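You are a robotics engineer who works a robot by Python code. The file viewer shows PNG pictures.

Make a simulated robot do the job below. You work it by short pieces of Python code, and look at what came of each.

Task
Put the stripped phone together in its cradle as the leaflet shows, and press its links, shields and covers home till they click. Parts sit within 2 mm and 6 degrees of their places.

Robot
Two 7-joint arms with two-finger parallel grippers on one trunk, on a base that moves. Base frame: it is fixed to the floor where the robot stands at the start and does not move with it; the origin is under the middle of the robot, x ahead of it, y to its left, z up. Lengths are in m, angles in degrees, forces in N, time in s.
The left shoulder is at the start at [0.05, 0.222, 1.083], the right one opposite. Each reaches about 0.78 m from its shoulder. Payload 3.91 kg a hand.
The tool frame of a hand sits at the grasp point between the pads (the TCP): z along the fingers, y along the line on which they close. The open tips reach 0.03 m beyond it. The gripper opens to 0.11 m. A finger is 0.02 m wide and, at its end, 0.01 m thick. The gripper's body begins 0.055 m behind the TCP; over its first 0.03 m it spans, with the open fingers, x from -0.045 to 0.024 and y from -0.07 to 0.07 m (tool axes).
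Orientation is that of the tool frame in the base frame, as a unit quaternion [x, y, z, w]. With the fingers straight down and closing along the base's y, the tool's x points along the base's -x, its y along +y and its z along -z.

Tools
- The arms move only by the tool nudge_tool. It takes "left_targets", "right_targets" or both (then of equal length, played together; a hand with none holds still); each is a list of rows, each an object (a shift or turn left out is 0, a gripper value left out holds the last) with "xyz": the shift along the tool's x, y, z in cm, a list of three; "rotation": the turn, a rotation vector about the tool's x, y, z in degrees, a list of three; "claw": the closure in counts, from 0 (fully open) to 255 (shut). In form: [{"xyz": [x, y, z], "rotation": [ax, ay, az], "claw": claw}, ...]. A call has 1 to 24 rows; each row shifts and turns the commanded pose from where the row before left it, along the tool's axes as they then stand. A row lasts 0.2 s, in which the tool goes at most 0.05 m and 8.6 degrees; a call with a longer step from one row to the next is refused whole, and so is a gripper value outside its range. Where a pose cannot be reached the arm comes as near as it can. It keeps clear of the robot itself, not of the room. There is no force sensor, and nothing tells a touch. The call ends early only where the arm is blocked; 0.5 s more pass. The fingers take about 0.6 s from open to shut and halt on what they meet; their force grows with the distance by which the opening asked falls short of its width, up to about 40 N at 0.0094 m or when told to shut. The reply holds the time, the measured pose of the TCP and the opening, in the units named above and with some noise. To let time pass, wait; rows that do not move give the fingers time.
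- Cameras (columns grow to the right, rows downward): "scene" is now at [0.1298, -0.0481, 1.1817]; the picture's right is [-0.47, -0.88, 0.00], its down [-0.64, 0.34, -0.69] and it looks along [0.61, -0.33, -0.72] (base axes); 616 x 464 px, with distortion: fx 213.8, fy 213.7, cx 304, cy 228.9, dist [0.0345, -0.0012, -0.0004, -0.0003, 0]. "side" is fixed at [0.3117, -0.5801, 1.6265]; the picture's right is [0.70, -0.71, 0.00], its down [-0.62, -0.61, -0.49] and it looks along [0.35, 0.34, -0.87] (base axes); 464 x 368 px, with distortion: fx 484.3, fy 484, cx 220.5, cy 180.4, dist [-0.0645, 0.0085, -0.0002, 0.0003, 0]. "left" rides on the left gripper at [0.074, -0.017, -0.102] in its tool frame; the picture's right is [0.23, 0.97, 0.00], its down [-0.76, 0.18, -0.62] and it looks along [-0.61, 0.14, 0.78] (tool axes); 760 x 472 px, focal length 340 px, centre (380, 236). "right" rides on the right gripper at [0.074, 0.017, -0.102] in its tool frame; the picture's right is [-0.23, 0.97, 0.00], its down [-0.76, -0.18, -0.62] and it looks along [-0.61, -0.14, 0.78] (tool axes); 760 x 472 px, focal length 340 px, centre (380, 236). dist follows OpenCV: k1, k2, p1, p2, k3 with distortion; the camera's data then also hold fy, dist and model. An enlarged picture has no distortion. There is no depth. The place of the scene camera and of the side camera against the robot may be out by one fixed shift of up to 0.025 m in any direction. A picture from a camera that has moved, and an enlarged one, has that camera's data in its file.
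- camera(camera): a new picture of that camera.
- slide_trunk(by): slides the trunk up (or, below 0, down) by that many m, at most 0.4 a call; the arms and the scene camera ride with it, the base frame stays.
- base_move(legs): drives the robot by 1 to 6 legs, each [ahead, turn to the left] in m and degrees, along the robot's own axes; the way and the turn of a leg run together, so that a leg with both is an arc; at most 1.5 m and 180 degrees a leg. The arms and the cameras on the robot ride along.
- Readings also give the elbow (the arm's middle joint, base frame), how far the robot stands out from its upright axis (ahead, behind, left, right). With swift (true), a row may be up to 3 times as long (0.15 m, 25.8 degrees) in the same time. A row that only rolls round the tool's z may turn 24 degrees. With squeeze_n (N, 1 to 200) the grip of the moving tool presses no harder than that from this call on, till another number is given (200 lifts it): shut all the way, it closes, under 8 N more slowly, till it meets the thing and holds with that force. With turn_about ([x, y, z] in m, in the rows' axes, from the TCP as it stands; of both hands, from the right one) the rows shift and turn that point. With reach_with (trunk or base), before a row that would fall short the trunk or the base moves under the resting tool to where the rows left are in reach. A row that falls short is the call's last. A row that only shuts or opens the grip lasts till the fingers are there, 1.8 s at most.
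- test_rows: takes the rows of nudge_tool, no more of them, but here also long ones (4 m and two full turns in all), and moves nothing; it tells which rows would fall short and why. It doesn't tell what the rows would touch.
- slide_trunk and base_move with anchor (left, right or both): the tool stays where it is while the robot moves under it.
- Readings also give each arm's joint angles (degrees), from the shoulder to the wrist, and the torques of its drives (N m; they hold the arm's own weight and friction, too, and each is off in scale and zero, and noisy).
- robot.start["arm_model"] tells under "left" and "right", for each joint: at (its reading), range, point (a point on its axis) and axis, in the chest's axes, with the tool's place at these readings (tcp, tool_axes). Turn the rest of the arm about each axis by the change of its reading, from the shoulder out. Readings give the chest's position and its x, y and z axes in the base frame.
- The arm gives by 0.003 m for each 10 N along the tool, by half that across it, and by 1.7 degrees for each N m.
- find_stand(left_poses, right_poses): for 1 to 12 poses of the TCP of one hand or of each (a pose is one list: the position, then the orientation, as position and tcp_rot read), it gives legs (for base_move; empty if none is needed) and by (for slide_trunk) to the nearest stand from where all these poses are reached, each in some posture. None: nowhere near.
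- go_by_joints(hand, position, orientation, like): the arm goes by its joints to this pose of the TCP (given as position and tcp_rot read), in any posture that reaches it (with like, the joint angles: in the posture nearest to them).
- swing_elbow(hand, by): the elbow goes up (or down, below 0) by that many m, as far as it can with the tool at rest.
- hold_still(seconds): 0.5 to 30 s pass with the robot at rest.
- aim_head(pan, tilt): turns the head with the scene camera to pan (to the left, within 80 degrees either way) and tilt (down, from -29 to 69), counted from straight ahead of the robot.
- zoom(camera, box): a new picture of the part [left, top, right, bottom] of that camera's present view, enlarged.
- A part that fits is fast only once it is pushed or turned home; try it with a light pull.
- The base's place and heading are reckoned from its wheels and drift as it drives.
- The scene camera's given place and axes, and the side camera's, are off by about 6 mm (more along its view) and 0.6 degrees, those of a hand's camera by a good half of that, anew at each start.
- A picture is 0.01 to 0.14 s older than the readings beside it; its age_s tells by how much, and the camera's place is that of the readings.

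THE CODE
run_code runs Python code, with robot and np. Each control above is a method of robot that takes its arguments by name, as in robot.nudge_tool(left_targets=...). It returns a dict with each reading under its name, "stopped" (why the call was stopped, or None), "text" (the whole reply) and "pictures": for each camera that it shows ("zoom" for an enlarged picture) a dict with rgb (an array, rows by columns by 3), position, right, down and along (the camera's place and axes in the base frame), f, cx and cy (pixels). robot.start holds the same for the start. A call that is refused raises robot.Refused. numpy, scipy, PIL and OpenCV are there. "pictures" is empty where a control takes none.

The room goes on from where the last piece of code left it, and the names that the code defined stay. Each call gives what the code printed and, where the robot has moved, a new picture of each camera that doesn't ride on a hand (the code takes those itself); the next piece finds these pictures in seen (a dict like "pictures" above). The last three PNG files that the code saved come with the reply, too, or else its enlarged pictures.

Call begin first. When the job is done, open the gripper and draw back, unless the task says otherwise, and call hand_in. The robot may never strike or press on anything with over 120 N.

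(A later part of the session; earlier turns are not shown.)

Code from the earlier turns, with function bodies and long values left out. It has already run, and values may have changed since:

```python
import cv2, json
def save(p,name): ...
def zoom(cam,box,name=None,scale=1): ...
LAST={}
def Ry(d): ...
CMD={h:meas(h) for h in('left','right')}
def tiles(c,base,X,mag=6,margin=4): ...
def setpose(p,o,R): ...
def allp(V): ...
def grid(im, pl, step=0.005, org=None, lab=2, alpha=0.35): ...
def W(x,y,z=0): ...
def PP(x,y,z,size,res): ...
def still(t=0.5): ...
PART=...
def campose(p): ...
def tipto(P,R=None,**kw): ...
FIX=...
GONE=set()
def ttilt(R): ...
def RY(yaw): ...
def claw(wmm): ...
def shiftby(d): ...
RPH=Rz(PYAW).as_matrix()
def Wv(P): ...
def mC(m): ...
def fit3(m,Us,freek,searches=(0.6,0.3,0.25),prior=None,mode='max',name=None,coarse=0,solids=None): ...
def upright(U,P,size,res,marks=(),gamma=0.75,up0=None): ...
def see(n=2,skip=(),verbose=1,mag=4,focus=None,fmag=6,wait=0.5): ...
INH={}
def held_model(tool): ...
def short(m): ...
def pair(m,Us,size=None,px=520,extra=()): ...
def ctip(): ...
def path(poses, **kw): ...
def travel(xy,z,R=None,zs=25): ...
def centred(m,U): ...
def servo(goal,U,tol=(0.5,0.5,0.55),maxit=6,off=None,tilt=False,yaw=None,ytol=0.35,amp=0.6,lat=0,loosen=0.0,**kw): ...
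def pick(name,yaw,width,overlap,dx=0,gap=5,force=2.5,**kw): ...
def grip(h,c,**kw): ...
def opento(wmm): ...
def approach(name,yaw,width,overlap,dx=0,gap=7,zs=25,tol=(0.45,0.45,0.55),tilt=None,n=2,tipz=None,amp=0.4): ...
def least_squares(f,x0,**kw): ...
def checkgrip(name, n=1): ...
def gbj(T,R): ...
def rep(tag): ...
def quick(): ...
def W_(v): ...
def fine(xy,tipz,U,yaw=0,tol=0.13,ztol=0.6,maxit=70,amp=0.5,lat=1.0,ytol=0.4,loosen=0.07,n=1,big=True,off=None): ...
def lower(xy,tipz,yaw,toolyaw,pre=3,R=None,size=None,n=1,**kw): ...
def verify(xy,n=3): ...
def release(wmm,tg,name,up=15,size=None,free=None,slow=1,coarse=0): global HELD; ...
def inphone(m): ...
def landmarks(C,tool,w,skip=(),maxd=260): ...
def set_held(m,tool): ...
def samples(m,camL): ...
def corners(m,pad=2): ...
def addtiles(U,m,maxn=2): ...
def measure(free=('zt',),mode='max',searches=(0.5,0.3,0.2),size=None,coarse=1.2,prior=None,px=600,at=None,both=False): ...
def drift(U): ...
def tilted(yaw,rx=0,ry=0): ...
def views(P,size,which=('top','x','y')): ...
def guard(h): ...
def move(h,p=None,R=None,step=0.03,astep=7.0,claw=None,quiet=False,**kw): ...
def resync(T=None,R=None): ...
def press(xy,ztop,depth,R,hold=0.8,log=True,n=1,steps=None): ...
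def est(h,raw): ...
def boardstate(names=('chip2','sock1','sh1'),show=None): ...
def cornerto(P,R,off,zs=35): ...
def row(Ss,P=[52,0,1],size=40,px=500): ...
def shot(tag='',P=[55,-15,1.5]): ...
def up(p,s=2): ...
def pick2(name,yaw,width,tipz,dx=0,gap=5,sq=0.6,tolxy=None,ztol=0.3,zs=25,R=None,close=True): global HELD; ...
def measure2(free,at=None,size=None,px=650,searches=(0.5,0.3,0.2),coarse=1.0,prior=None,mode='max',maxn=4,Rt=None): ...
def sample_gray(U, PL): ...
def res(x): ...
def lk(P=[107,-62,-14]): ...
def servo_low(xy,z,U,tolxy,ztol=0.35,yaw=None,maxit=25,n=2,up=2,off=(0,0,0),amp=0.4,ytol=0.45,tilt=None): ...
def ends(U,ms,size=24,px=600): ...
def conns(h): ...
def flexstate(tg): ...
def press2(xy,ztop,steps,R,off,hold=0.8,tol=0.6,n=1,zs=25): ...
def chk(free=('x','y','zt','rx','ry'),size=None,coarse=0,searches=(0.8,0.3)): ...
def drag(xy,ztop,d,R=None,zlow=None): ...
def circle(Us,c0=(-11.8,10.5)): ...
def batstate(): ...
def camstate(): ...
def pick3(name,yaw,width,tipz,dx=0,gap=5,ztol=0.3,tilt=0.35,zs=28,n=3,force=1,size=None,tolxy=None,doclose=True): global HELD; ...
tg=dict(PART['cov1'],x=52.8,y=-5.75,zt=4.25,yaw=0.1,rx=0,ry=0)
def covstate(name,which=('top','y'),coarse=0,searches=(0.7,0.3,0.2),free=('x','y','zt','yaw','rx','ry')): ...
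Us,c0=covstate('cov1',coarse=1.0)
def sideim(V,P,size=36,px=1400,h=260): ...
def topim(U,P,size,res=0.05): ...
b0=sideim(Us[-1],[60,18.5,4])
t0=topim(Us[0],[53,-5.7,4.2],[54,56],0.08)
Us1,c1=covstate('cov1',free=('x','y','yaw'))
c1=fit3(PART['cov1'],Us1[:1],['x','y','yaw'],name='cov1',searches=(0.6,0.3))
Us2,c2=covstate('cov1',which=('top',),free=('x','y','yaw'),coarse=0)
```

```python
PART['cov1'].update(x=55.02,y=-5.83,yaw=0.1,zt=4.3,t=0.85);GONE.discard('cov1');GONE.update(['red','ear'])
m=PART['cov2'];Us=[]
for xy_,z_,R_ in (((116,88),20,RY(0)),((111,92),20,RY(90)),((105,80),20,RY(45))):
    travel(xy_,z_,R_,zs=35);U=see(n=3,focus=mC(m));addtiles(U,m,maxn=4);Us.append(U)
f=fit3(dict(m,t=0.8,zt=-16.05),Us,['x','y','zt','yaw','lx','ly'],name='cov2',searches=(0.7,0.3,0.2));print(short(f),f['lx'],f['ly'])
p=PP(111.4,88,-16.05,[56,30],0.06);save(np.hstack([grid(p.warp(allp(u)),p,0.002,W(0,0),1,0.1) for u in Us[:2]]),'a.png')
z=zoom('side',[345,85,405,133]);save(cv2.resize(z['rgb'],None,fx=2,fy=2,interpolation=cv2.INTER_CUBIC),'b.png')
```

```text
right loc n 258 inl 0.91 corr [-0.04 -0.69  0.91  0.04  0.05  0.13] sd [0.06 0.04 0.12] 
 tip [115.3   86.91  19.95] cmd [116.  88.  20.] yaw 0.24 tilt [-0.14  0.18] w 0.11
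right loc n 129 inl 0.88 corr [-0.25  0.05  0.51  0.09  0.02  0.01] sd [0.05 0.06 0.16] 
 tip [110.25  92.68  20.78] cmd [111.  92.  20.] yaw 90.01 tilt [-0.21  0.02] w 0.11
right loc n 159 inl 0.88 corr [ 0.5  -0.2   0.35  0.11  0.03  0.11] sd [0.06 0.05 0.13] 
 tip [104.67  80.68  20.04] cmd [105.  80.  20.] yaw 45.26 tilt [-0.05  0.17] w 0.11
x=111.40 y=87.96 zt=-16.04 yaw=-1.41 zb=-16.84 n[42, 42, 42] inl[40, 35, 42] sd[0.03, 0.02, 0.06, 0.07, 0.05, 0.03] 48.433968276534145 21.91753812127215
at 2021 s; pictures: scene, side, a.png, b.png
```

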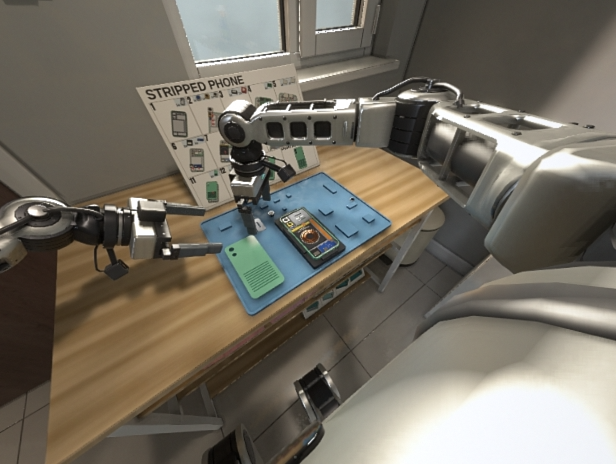

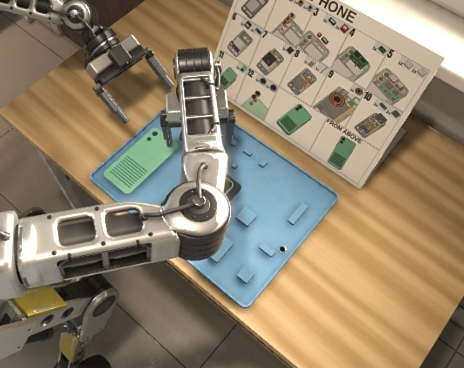

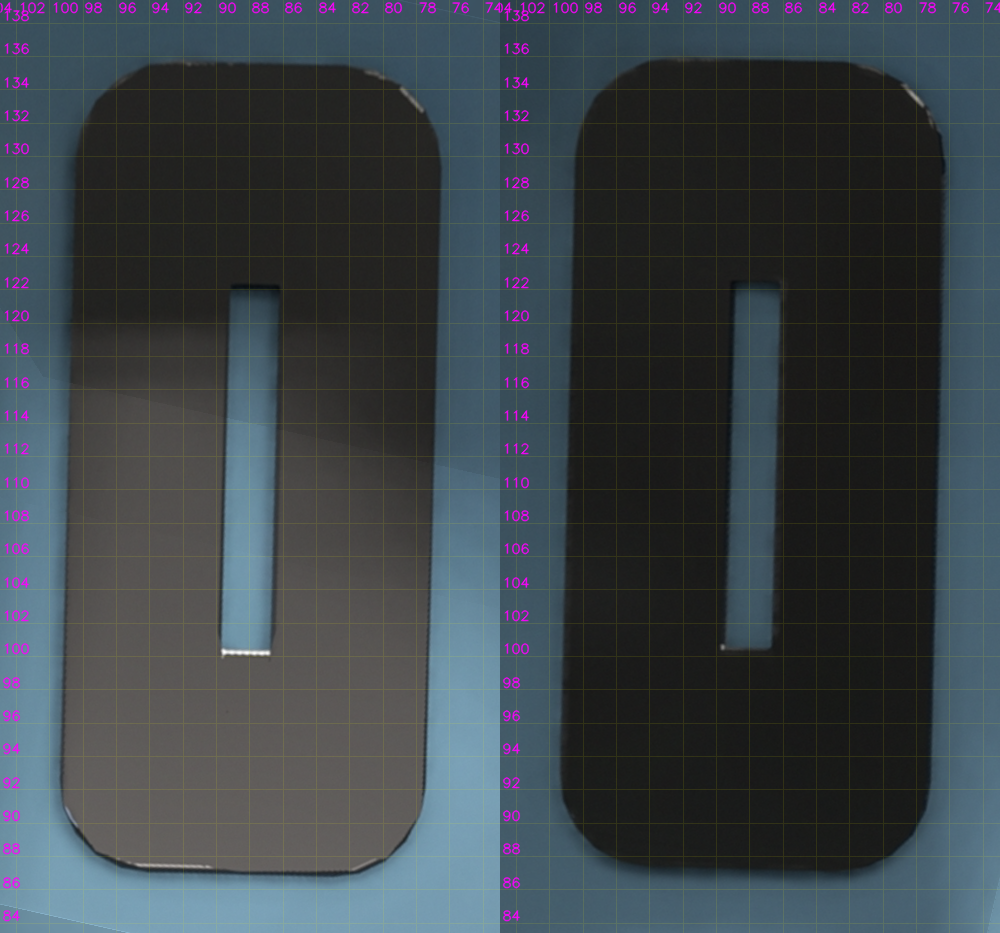

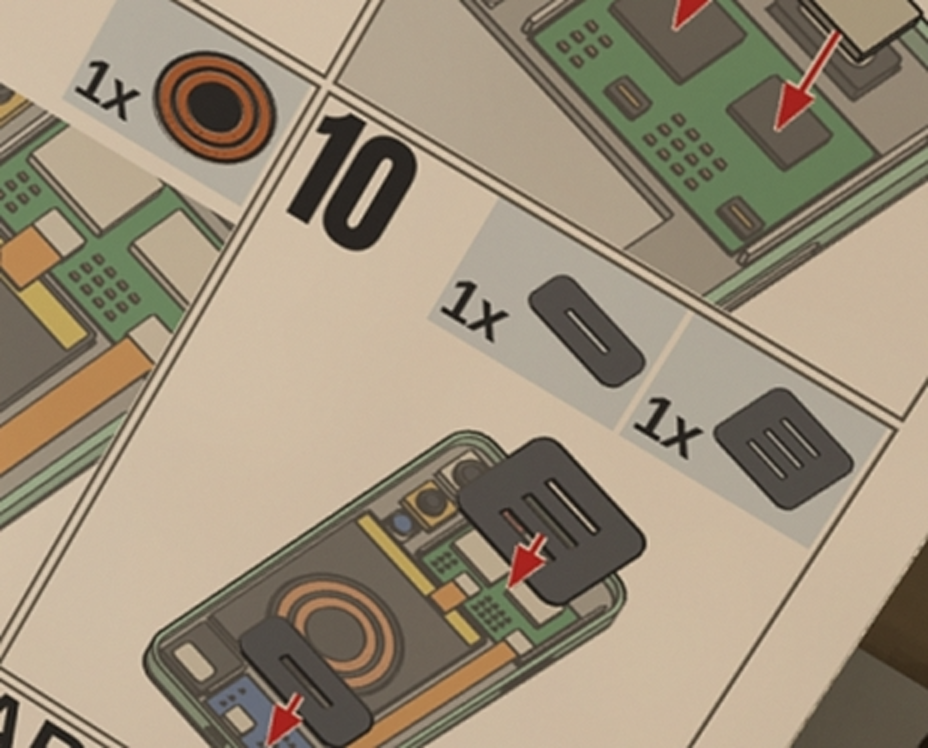

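```python
PART['cov2']=dict(f,t=0.8);m=PART['cov2'];xy=np.array([m['x'],m['y']]);yw=90+m['yaw']
opento(52.5);travel(xy,-8,RY(yw),zs=25);U=see(n=3)
U=servo([*xy,-13.5],U,tol=(0.6,0.6,0.7),yaw=yw,n=3)
U=servo_low(xy,-16.2,U,(0.3,0.7),ztol=0.5,yaw=yw,maxit=40,n=3,tilt=0.2,amp=0.15,ytol=0.5)
for i in range(4):
    z0=U['tip'][2];tq=np.array(LAST['right_joint torques']);path([(ctip()+[0,0,-1],CMD['right'][1],1)]);U=see(n=3,verbose=0);print(U['tip'].round(2),ctip().round(2),ttilt(U['tool'][1]).round(2),U['sd'].round(2),(np.array(LAST['right_joint torques'])-tq).round(1)[:4])
    if U['tip'][2]<-17 and abs(U['tip'][2]-z0)<0.5: break
addtiles(U,m,maxn=4);save(pair(m,[U],size=70,px=800),'a.png');print(LAST['right_joint angles'])
```

```text
right loc n 123 inl 0.93 corr [0.04 0.02 0.26 0.09 0.02 0.04] sd [0.05 0.06 0.14] 
 tip [110.54  88.61  -7.98] cmd [111.4   87.96  -8.  ] yaw 88.62 tilt [-0.13  0.03] w 0.0527
  servo 3 ok err [0.38 0.15 0.4 ] yawerr -0.04 tip [111.01  87.81 -13.9 ] tilt [-0.2  0.1] n 140 inl 0.96 sd [0.04 0.05 0.11] 
  low 3 True err [ 0.26  0.66 -0.1 ] yawerr -0.09 tip [111.13  87.31 -16.1 ] tilt [-0.2  0. ] inl 0.97 sd [0.04 0.05 0.11]
[111.16  87.17 -16.99] [112.56  87.05 -17.48] [-0.17  0.04] [0.04 0.05 0.1 ] [-0.1 -0.5 -0.1  0.1]
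[111.56  87.18 -17.1 ] [112.56  87.05 -18.48] [-0.1   0.08] [0.04 0.06 0.11] [-0.8  0.7 -0.5 -0.1]
[77.7, 31.7, -91.4, 80.2, 81.0, -80.6, -43.2]
at 2036 s; pictures: scene, side, a.png
```

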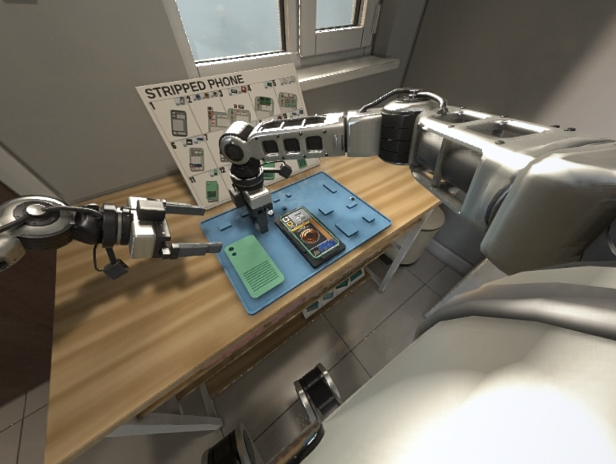

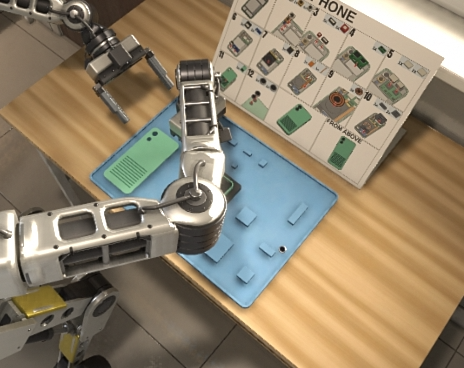

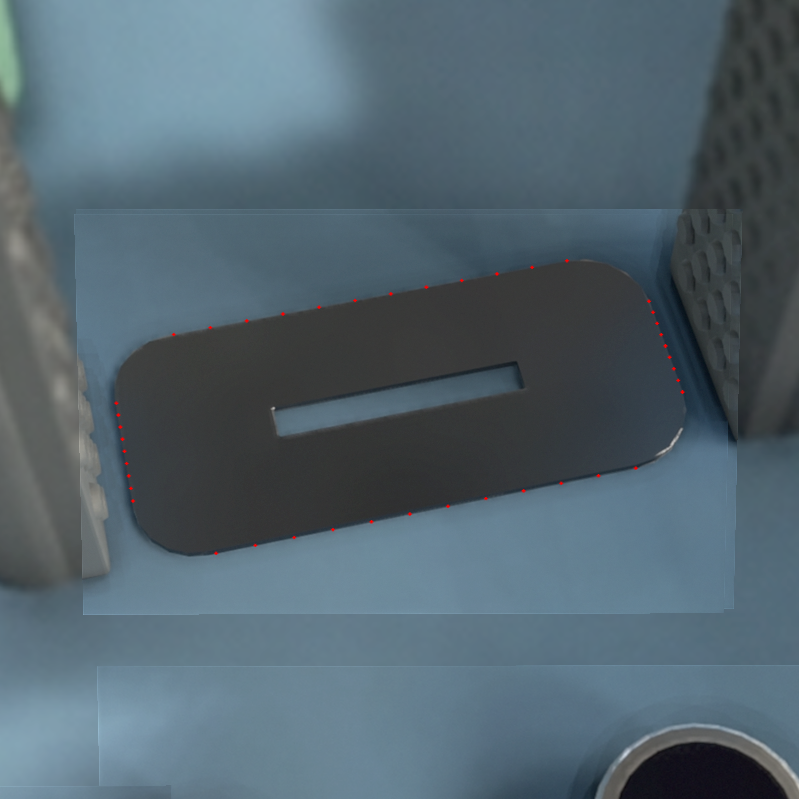

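```python
for sq in (1,2,3.5):
    grip('right',255,squeeze_n=sq);still(0.8);U=see(n=3,verbose=0);print(sq,LAST['right_width'],U['tip'].round(2))
    if LAST['right_width']<0.049: break
addtiles(U,m,maxn=4);g=fit3(m,[U],['x','y','yaw'],name='cov2',searches=(0.7,0.3));print(short(g));save(pair(g,[U],size=70,px=800),'a.png')
```

```text
1 0.0482 [111.78  87.13 -17.64]
x=111.40 y=88.00 zt=-16.04 yaw=-0.92 zb=-16.84 n[23] inl[22] sd[2.0, 0.05, 0.17]
at 2039 s; pictures: scene, side, a.png
```

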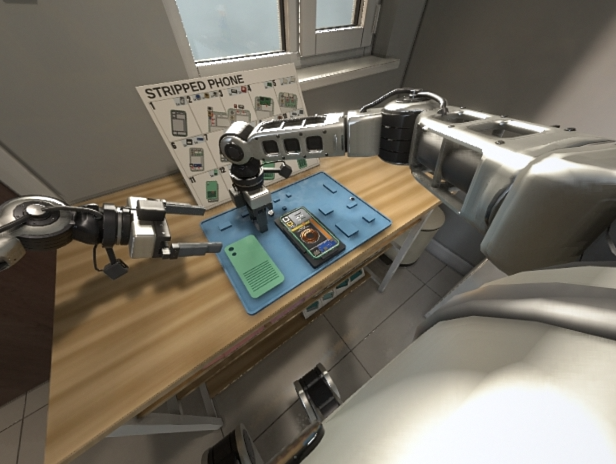

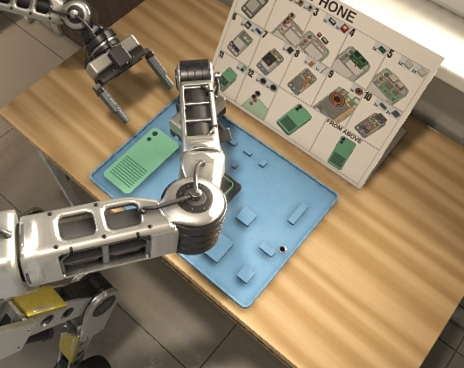

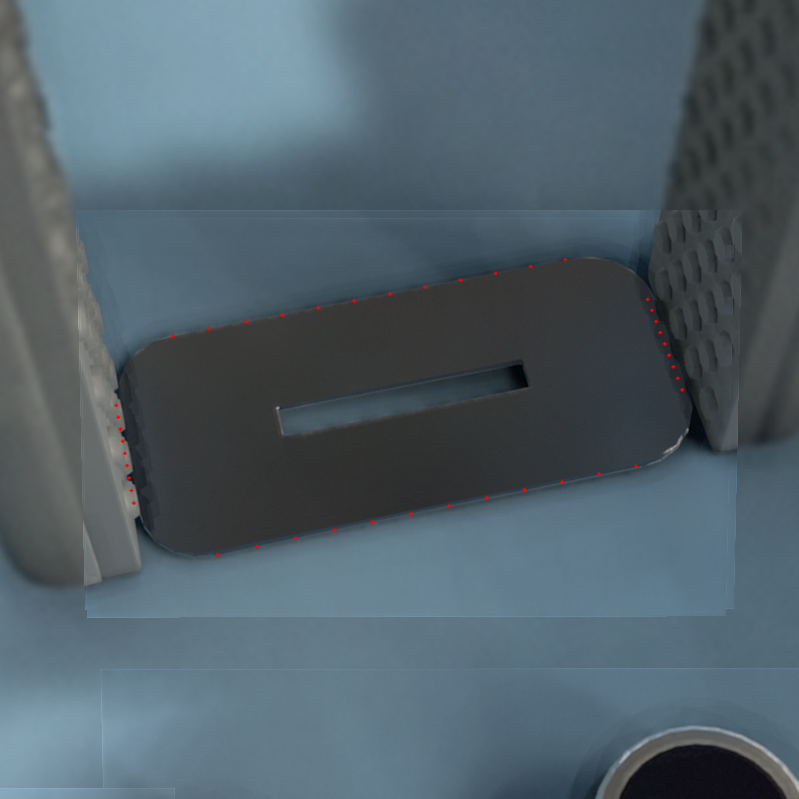

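```python
HELD='cov2';set_held(centred(dict(m,zt=-15.9),U),U['tool']);print(INH['off'])
path([(ctip()+[0,0,4],CMD['right'][1],6)])
U,V,f=chk(('x','y','zt','yaw','rx','ry'),coarse=1.2,searches=(0.7,0.3),size=64);print(U['tip'])
```

```text
[-0.8173 -0.05   -1.3385]
pred x=112.05 y=88.57 zt=-12.24 yaw=-1.40 rx=0.06 ry=0.03 zb=-13.04
fit  x=112.05 y=88.56 zt=-12.32 yaw=-1.70 rx=0.37 ry=-0.38 zb=-13.12 n[23, 23] inl[19, 22] sd[2.0, 0.07, 0.03, 0.18, 0.15, 0.14] w 0.0482 above nominal tip 0.86
[111.9734  87.7587 -13.9791]
at 2041 s; pictures: scene, side, a.png
```

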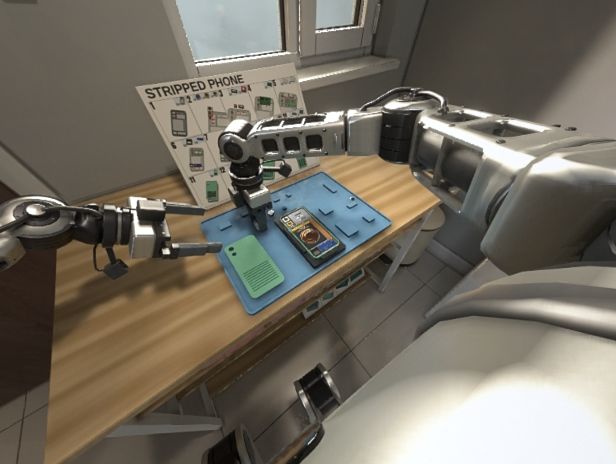

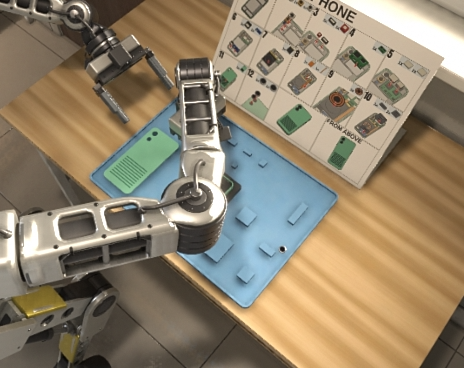

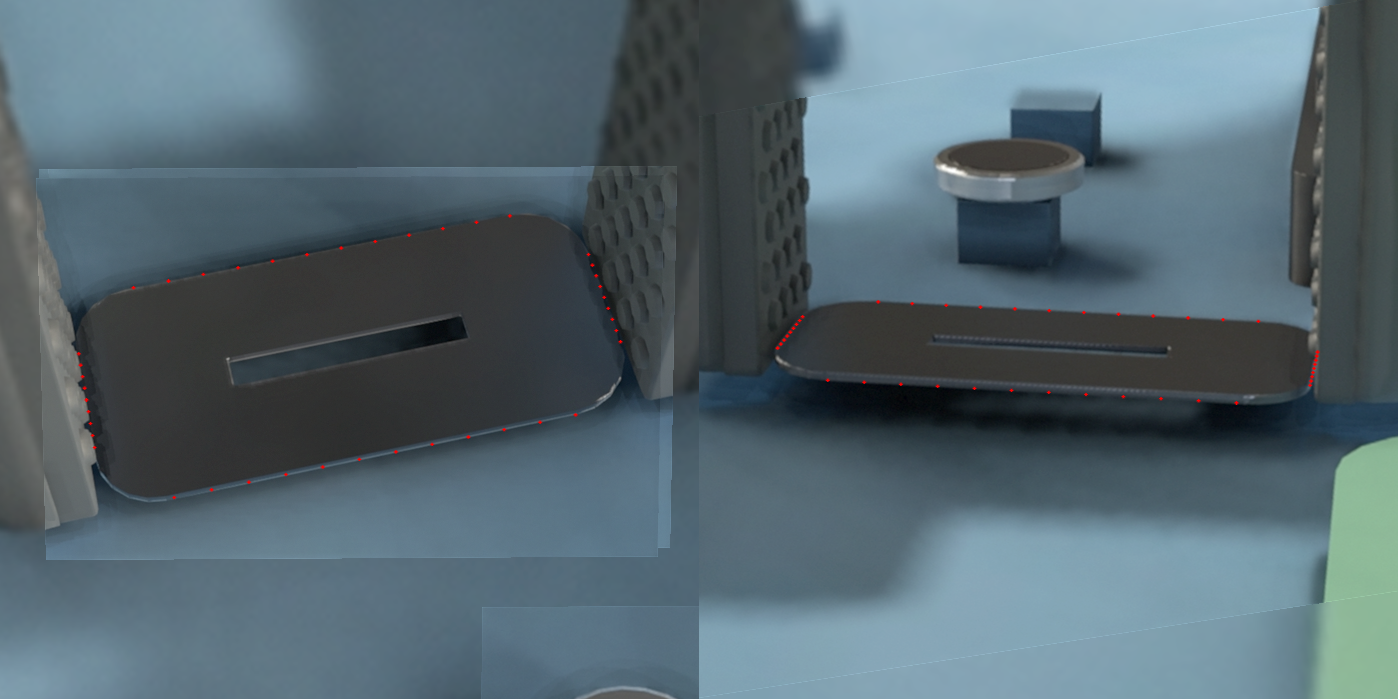

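```python
set_held(dict(f,yaw=-1.55),U['tool']);print(INH['off'])
p0=ctip();path([([p0[0],p0[1],20],CMD['right'][1],6)])
xy=np.array([-57.0,-5.83])
o=(RPH.T@RY(0).apply(INH['off']))[:2];tipto([*(xy-o),20],RY(0),step=0.015,astep=5)
U,V,f=chk(('x','y','zt','yaw','rx','ry'),coarse=0,searches=(0.6,0.3),size=64);print(U['tip'],LAST['right_joint angles'])
```

```text
[-0.8051 -0.0506 -1.255 ]
pred x=-57.38 y=-7.46 zt=21.73 yaw=-90.12 rx=-0.52 ry=-0.36 zb=20.93
fit  x=-57.76 y=-8.39 zt=22.17 yaw=-89.88 rx=-0.71 ry=-0.02 zb=21.37 n[30, 12] inl[25, 12] sd[0.05, 0.05, 0.07, 0.19, 0.17, 0.37] w 0.0482 above nominal tip 1.30
[-58.1874  -7.4153  20.077 ] [75.4, 69.0, -88.4, 125.5, 78.6, -83.4, 53.0]
at 2047 s; pictures: scene, side, a.png
```

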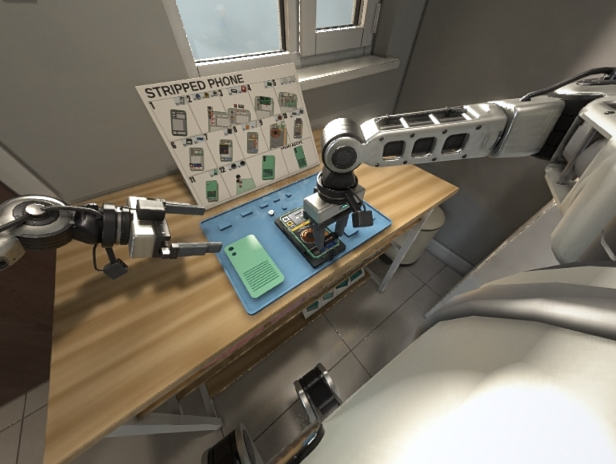

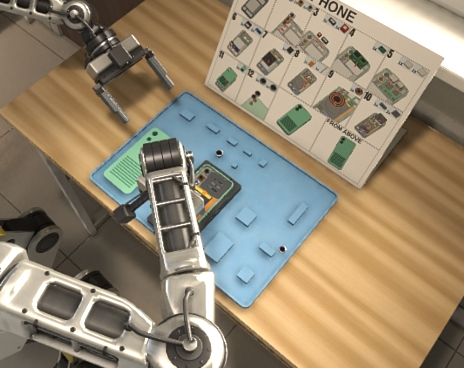

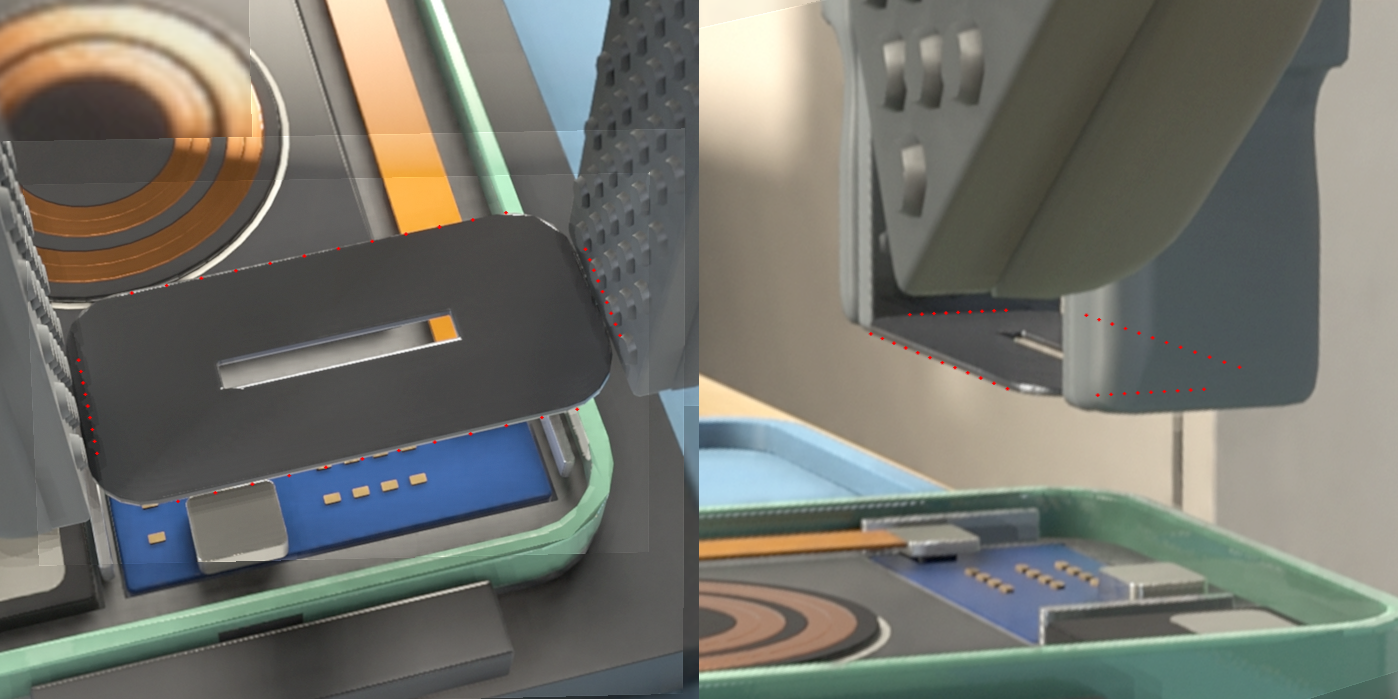

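```python
U=lower(xy,4.85,-90,0,n=3,tol=0.22,ztol=0.38,ytol=0.4,pre=3,size=64,amp=0.3,lat=0.7)
h=held_model(U['tool']);a=pair(h,[U],size=64,px=700)
if U['ok']:
    tg=dict(PART['cov2'],x=h['x'],y=h['y'],zt=4.25,yaw=h['yaw'],rx=0,ry=0);tg.pop('q',None)
    grip('right',claw(52.3),squeeze_n=1);still(1.0);print(LAST['right_width']);shiftby([0,0,22]);HELD=None;PART['cov2']=tg;GONE.add('cov2')
    opento(110);Us=views(mC(tg),(24,50),which=('top',))
    c0=fit3(tg,Us[:1],['x','y','yaw'],name='cov2',searches=(0.8,0.3));print(short(c0))
    t0=topim(Us[0],[-57,-5.8,4.2],[38,60],0.08);save(t0,'b.png');save(pair(c0,Us,px=600),'c.png')
save(a,'a.png')
```

```text
servo 2 ok err [ 0.17 -0.21  0.18] yawerr 0.06 tip [-57.97  -5.57   7.67] tilt [-0.  -0.1] n 78 inl 0.94 sd [0.07 0.04 0.13] 
  fine 15 ok err [-0.11  0.22  0.29] yawerr -0.00 tip [-57.69  -6.     4.56] tilt [ 0.1 -0.1] n 78 inl 0.88 sd [0.07 0.04 0.13] 
now x=-56.89 y=-6.05 zt=6.22 yaw=-90.00 rx=-0.48 ry=-0.44 zb=5.42 | drift along x -0.11 n[24] inl[19] sd[0.04]
0.0529
right loc n 172 inl 0.96 corr [ 0.35 -0.15  0.13 -0.02 -0.02  0.03] sd [0.05 0.05 0.08] 
 tip [-34.97 -18.69  35.16] cmd [-34.89 -18.05  35.  ] yaw 0.14 tilt [-23.41  -0.09] w 0.1099
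left loc n 293 inl 0.90 corr [-0.03 -0.17 -1.31  0.01 -0.14  0.07] sd [0.34 0.31 0.25] 
x=-57.06 y=-5.69 zt=4.25 yaw=-90.03 rx=0.00 ry=0.00 zb=3.45 n[42] inl[35] sd[0.03, 0.04, 0.15]
at 2080 s; pictures: scene, side, b.png, c.png, a.png
```

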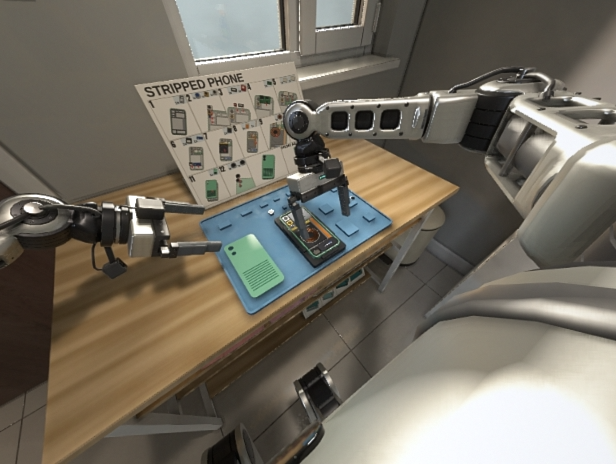

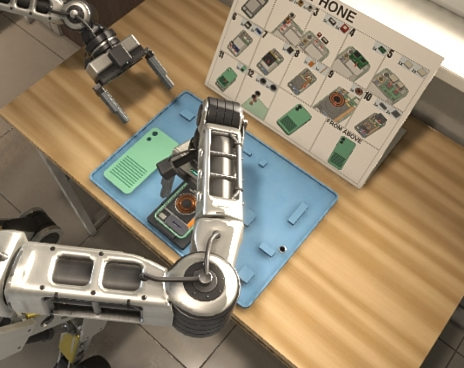

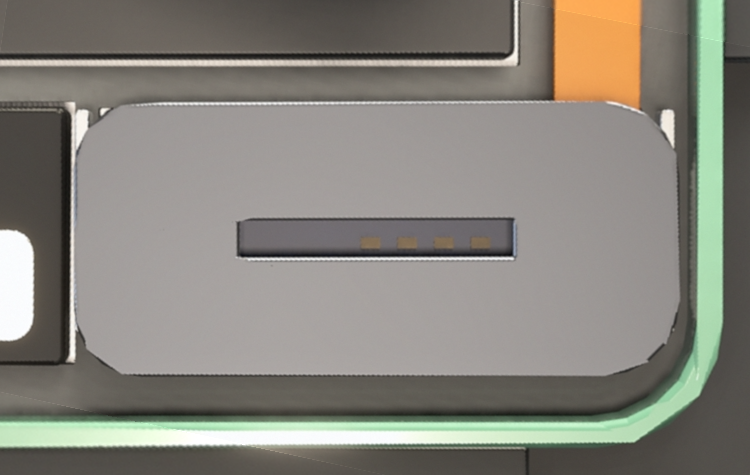

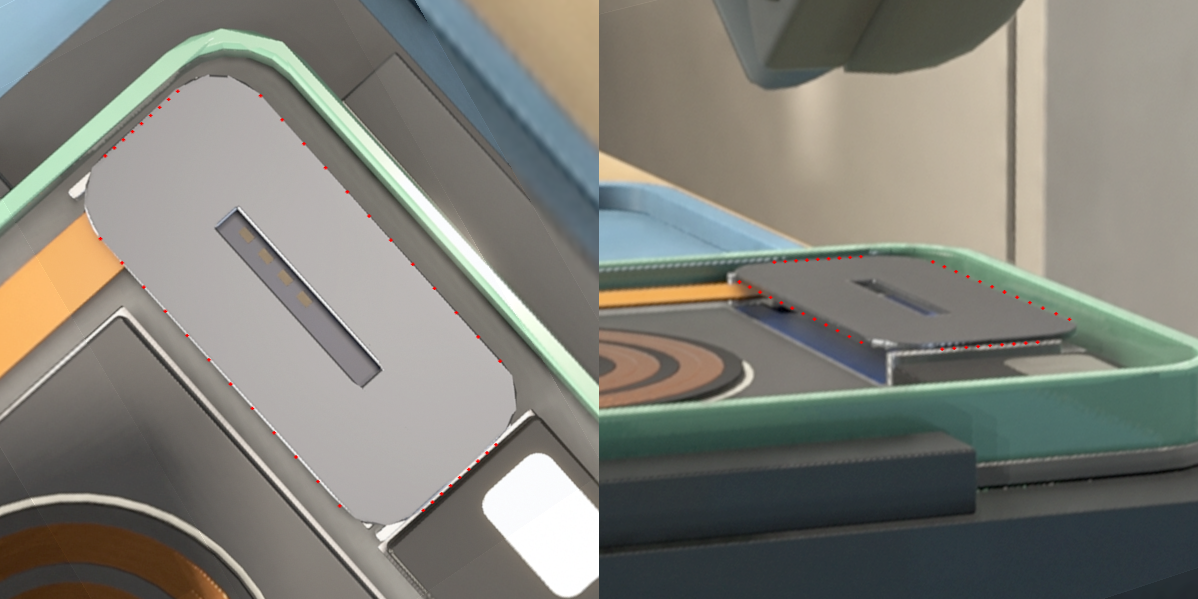

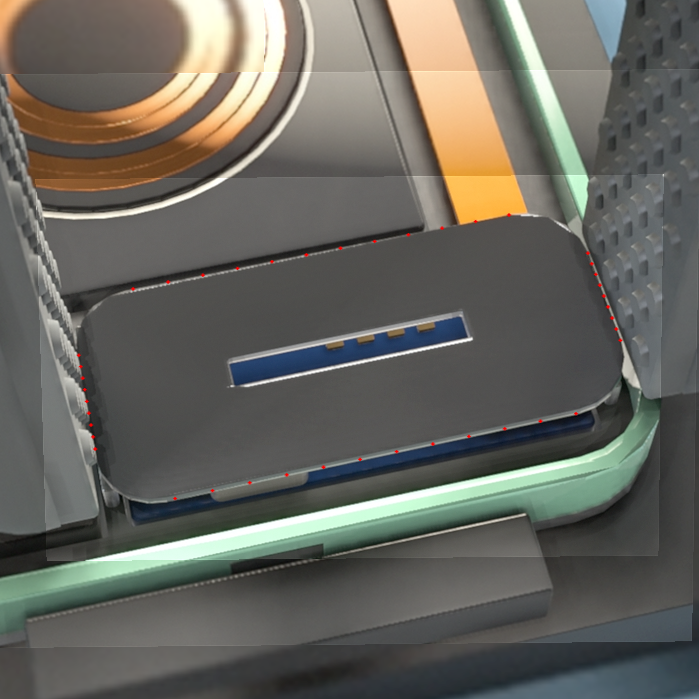

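```python
PART['cov2'].update(x=c0['x'],y=c0['y'],yaw=c0['yaw'])
U=press2([-57,-5.8],4.25,[0,1,2,3.5,5.5],RY(-90),[0,0,-0.55])
opento(110);Us1=views(mC(tg),(24,50),which=('top',))
c1=fit3(PART['cov2'],Us1[:1],['x','y','yaw'],name='cov2',coarse=0,searches=(0.9,0.3));print(short(c0));print(short(c1))
t1=topim(Us1[0],[-57,-5.8,4.2],[38,60],0.08);save(np.hstack([t0,t1]),'a.png')
```

```text
servo 2 ok err [-0.13 -0.01  0.26] yawerr 0.00 tip [-56.87  -5.79   5.04] tilt [ 0.1 -0.1] n 229 inl 0.93 sd [0.03 0.08 0.09] 
  over 0.0 contact pt [-56.77  -5.91   4.31] F~0.2 dtq [ 0.  -0.7 -0.1  0.1] inl 0.92
  over 1.0 contact pt [-56.77  -5.88   4.3 ] F~3.5 dtq [ 0.  -0.5 -0.1  0.1] inl 0.94
  over 2.0 contact pt [-56.11  -6.14   3.74] F~5.0 dtq [-1.2  0.5 -1.1 -0.2] inl 0.85
  over 3.5 contact pt [-56.51  -5.94   4.22] F~11.6 dtq [-1.8 -1.1 -1.8 -0.6] inl 0.92
  over 5.5 contact pt [-56.13  -6.2    3.37] F~15.4 dtq [-3.2 -0.  -3.  -0.8] inl 0.92
right loc n 172 inl 0.95 corr [ 0.5  -0.08  0.43 -0.01 -0.04 -0.07] sd [0.04 0.05 0.08] 
 tip [-35.3  -17.86  34.84] cmd [-35.06 -17.69  35.  ] yaw -0.04 tilt [-23.35  -0.01] w 0.1097
left loc n 296 inl 0.91 corr [ 0.   -0.   -1.27  0.02 -0.14  0.05] sd [0.34 0.31 0.24] 
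x=-57.06 y=-5.69 zt=4.25 yaw=-90.03 rx=0.00 ry=0.00 zb=3.45 n[42] inl[35] sd[0.03, 0.04, 0.15]
x=-56.68 y=-5.67 zt=4.25 yaw=-89.98 rx=0.00 ry=0.00 zb=3.45 n[42] inl[38] sd[0.03, 0.04, 0.15]
at 2105 s; pictures: scene, side, a.png
```

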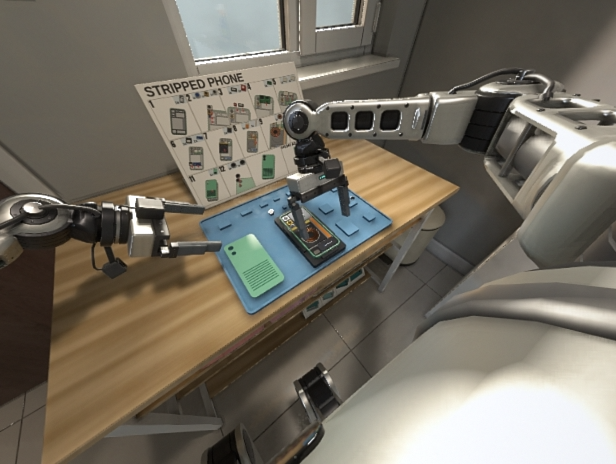

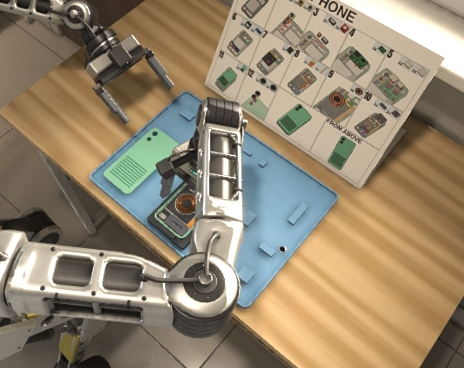

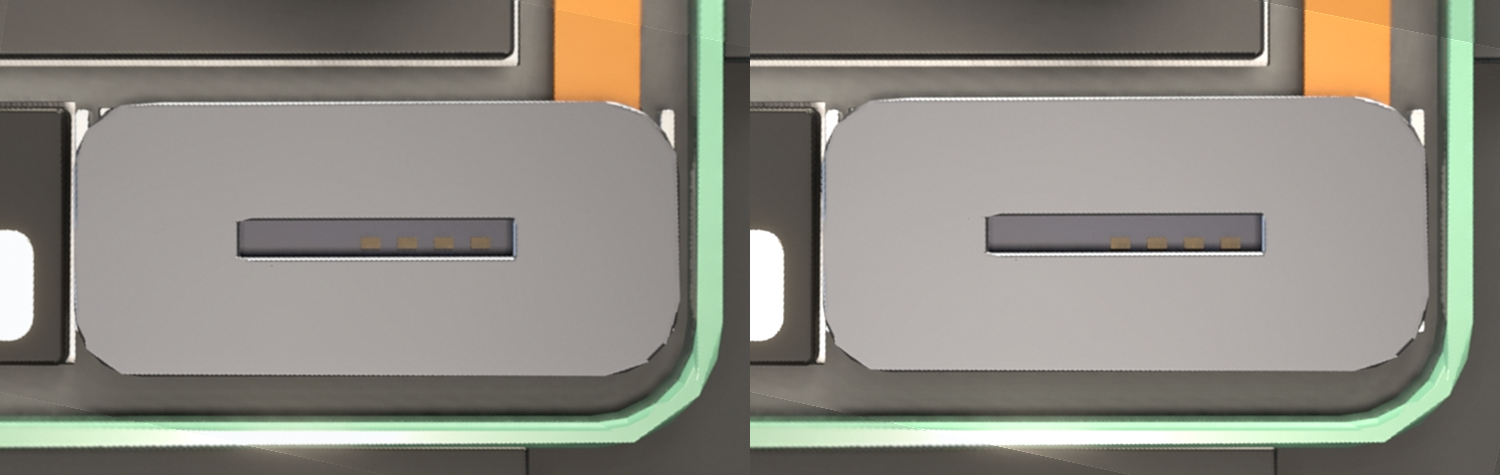

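```python
PART['cov2'].update(x=c1['x'],y=c1['y'],yaw=c1['yaw'])
drag((-58,-5.8),4.3,(3,0))
opento(110);Us2=views(mC(tg),(24,50),which=('top',))
c2=fit3(PART['cov2'],Us2[:1],['x','y','yaw'],name='cov2',coarse=0,searches=(0.9,0.3));print(short(c1));print(short(c2))
t2=topim(Us2[0],[-57,-5.8,4.2],[38,60],0.08);save(np.hstack([t1,t2]),'a.png')
```

```text
servo 1 ok err [ 0.32  0.91 -0.15] yawerr 0.00 tip [-58.32  -6.71   5.45] tilt [ 0.2 -0.1] n 223 inl 0.93 sd [0.03 0.08 0.09] 
   [-58.3   -6.71   4.47] [-0.5 -0.4 -0.   0.1]
   [-58.29  -6.65   3.7 ] [-0.1  0.3 -0.2 -0.1]
   [-58.29  -6.65   3.66] [-0.5 -0.2 -0.4 -0.1]
  moved [ 1.07 -0.06  0.01]
right loc n 169 inl 0.97 corr [-0.09 -0.2   0.27 -0.03  0.01 -0.05] sd [0.04 0.05 0.08] 
 tip [-34.82 -18.52  34.69] cmd [-34.68 -17.67  35.  ] yaw 0.08 tilt [-23.44  -0.09] w 0.1099
left loc n 296 inl 0.94 corr [ 0.05  0.01 -1.12  0.04 -0.15  0.01] sd [0.34 0.31 0.24] 
x=-56.68 y=-5.67 zt=4.25 yaw=-89.98 rx=0.00 ry=0.00 zb=3.45 n[42] inl[38] sd[0.03, 0.04, 0.15]
x=-56.68 y=-5.69 zt=4.25 yaw=-89.96 rx=0.00 ry=0.00 zb=3.45 n[42] inl[38] sd[0.03, 0.04, 0.15]
at 2127 s; pictures: scene, side, a.png
```

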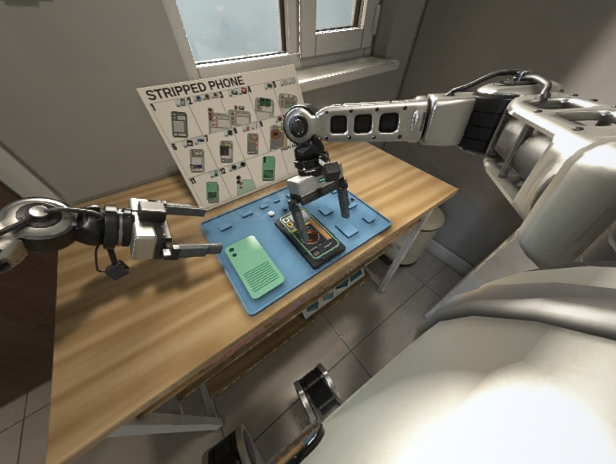

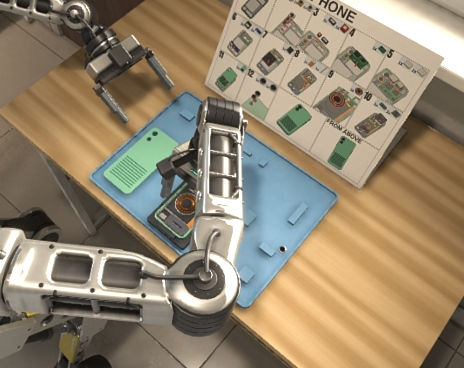

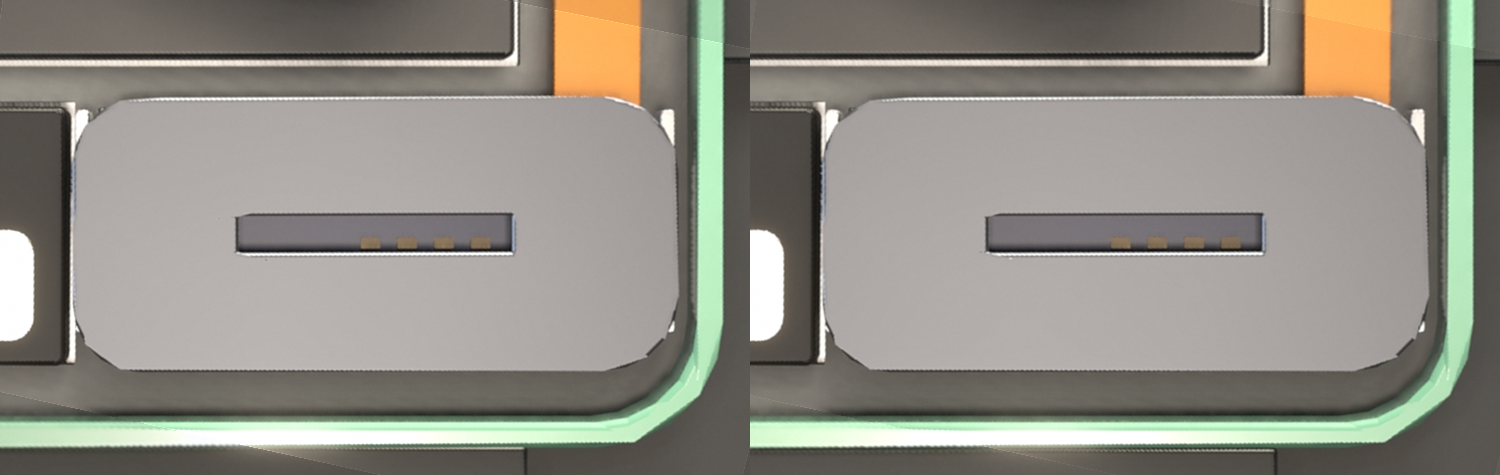

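```python
PART['cov2'].update(x=-56.68,y=-5.7,yaw=-90,zt=4.3);GONE.discard('cov2');GONE.update(['link','bat'])
def mid():
    opento(110);Us=views([20,-8,2.5],(30,50),which=('top',));return topim(Us[0],[20,-10,2.8],[36,48],0.06)
m0=mid()
drag((21,-20.3),2.7,(-3,0))
drag((21.3,-1.5),3.25,(0,3))
m1=mid();save(np.hstack([m0,m1]),'a.png')
travel((26,-8),60,RY(0)*Ry(24),zs=60);U=see(n=3);addtiles(U,dict(x=4.3,y=4.4,zt=3,t=1,lx=156,ly=76,yaw=0),maxn=9)
p=PP(4.3,4.4,2.8,[162,82],0.15);save(p.warp(allp(U)),'b.png')
```

```text
right loc n 222 inl 0.95 corr [-0.5  -0.08 -0.19  0.    0.05 -0.05] sd [0.05 0.05 0.08] 
 tip [ 41.35 -19.7   34.78] cmd [ 42. -20.  35.] yaw 0.09 tilt [-23.46  -0.07] w 0.1099
left loc n 287 inl 0.92 corr [-0.14 -0.38 -1.09  0.06 -0.13  0.03] sd [0.46 0.34 0.24] 
  servo 2 ok err [-0.28  0.57 -0.08] yawerr 0.00 tip [ 21.28 -20.87   3.78] tilt [-0.2 -0.2] n 239 inl 0.94 sd [0.03 0.02 0.06] 
   [ 21.27 -20.87   2.72] [-0.1 -0.2  0.   0.1]
   [ 21.32 -20.83   2.14] [-0.4  0.1 -0.4 -0. ]
  moved [-3.31 -0.85  0.14]
  servo 1 ok err [0.61 0.76 0.25] yawerr 0.00 tip [20.69 -2.26  4.  ] tilt [-0.2 -0.2] n 239 inl 0.94 sd [0.03 0.03 0.06] 
   [20.7  -2.27  3.01] [-0.2 -0.5 -0.1 -0.1]
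   [20.75 -2.21  2.66] [-0.6  0.6 -0.5  0. ]
  moved [-0.19  1.78 -0.04]
right loc n 211 inl 0.99 corr [ 0.29 -0.54 -0.25 -0.04  0.01 -0.07] sd [0.05 0.05 0.08] 
 tip [ 42.43 -21.16  34.46] cmd [ 42. -20.  35.] yaw 0.07 tilt [-23.4   -0.09] w 0.1101
left loc n 286 inl 0.92 corr [-0.13 -0.38 -1.19  0.05 -0.12  0.03] sd [0.46 0.34 0.24] 
right loc n 299 inl 0.93 corr [ 0.1  -0.74 -0.24 -0.12  0.02 -0.03] sd [0.07 0.07 0.05] 
 tip [25.8  -9.4  59.52] cmd [26. -8. 60.] yaw 0.03 tilt [-23.42  -0.13] w 0.1101
at 2161 s; pictures: scene, side, a.png, b.png
```

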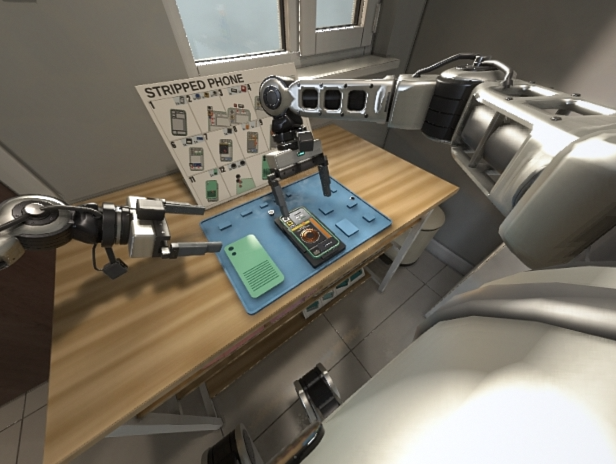

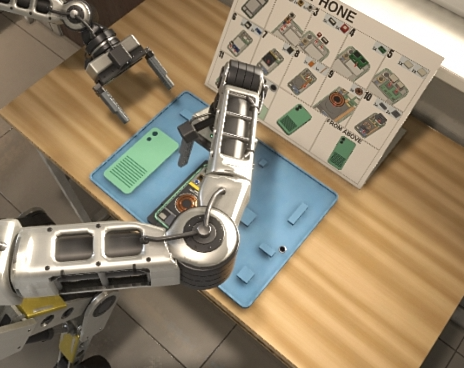

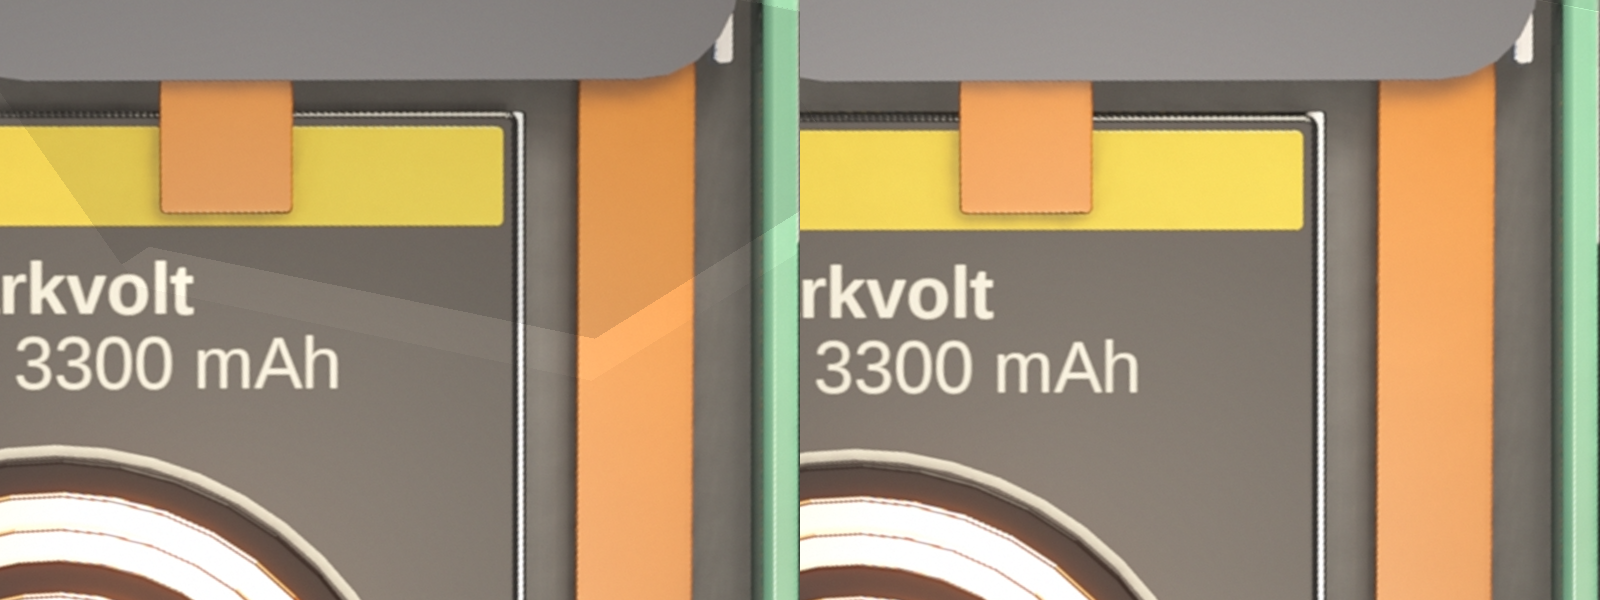

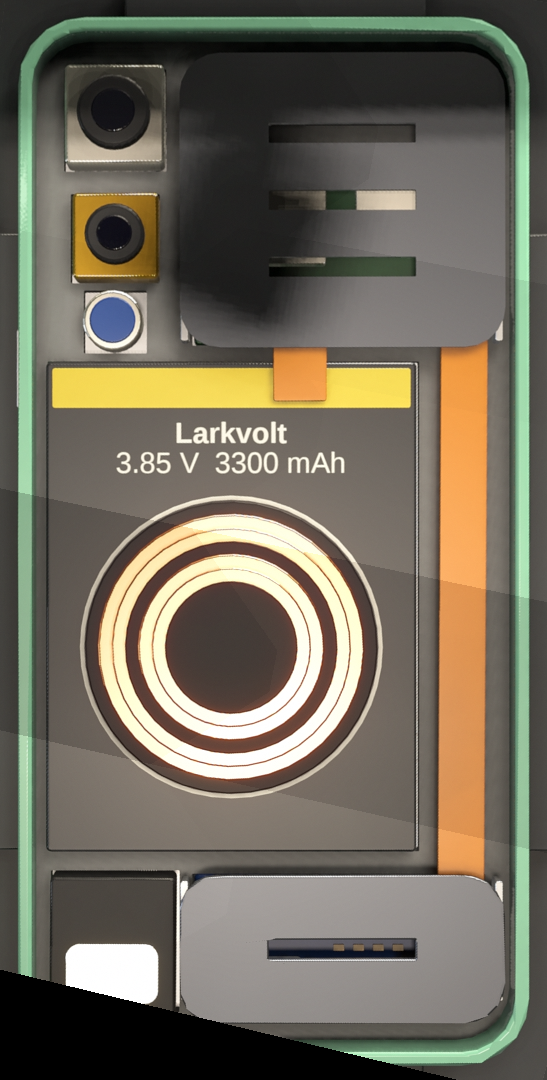

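```python
CU=[]
for xy_,R_ in (((26,-8),RY(0)*Ry(24)),((4,4),RY(0)),((4,4),RY(-90)),((4,4),RY(90))):
    travel(xy_,60,R_,zs=60);U=see(n=3);o,R=campose(U['B'])
    X=Wv([[a,b,-3] for a in(-95,100) for b in(-50,58)]);U['T']=U['T']+[setpose(t,o,R) for t in tiles('right',U['B'],X,mag=3,margin=0)];CU.append(U)
p=PP(4.3,4.4,-3,[200,120],0.2);save(np.hstack([grid(p.warp(allp(u)),p,0.005,W(0,0),2,0.12) for u in CU[:2]]),'a.png');save(np.hstack([grid(p.warp(allp(u)),p,0.005,W(0,0),2,0.12) for u in CU[2:]]),'b.png')
print(FIX)
```

```text
right loc n 299 inl 0.94 corr [ 0.08 -0.79 -0.26 -0.13  0.02 -0.03] sd [0.07 0.07 0.05] 
 tip [25.82 -9.48 59.51] cmd [26. -8. 60.] yaw 0.04 tilt [-23.43  -0.14] w 0.1101
right loc n 320 inl 0.97 corr [ 0.01 -0.39 -0.29 -0.03 -0.07 -0.04] sd [0.05 0.06 0.06] 
 tip [ 3.77  3.58 60.34] cmd [ 4.  4. 60.] yaw 0.10 tilt [0.07 0.01] w 0.1101
right loc n 328 inl 0.94 corr [ 0.27 -0.61  0.51 -0.08  0.1  -0.11] sd [0.06 0.04 0.04] 
 tip [ 3.6   2.38 60.27] cmd [ 4.  4. 60.] yaw -90.09 tilt [-0.17 -0.03] w 0.1101
right loc n 325 inl 0.94 corr [-0.24 -0.19  0.67 -0.02  0.06 -0.04] sd [0.07 0.04 0.05] 
 tip [ 3.33  3.81 60.05] cmd [ 4.  4. 60.] yaw 89.99 tilt [-0.13 -0.04] w 0.1101
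{'wallo': {'x': np.float64(4.179958918753271), 'y': np.float64(4.385784846623063), 'yaw': 0, 'lx': np.float64(155.81590704319487), 'ly': np.float64(75.96027675474281), 'zt': np.float64(4.864341685479148), 't': 0, 'cr': 12, 'q': (428, 0.82), 'sides': [54, 122, 93, 80], 'dense': 2.5}, 'walli': {'x': np.float64(4.313710019507), 'y': np.float64(4.425973020538893), 'yaw': 0, 'lx': np.float64(152.0540169237564), 'ly': np.float64(71.77425706048707), 'zt': np.float64(4.813044515478075), 't': 0, 'cr': 11, 'q': (437, 0.88), 'sides': [86, 110, 80, 110], 'dense': 2.5}}
at 2175 s; pictures: scene, side, a.png, b.png
```

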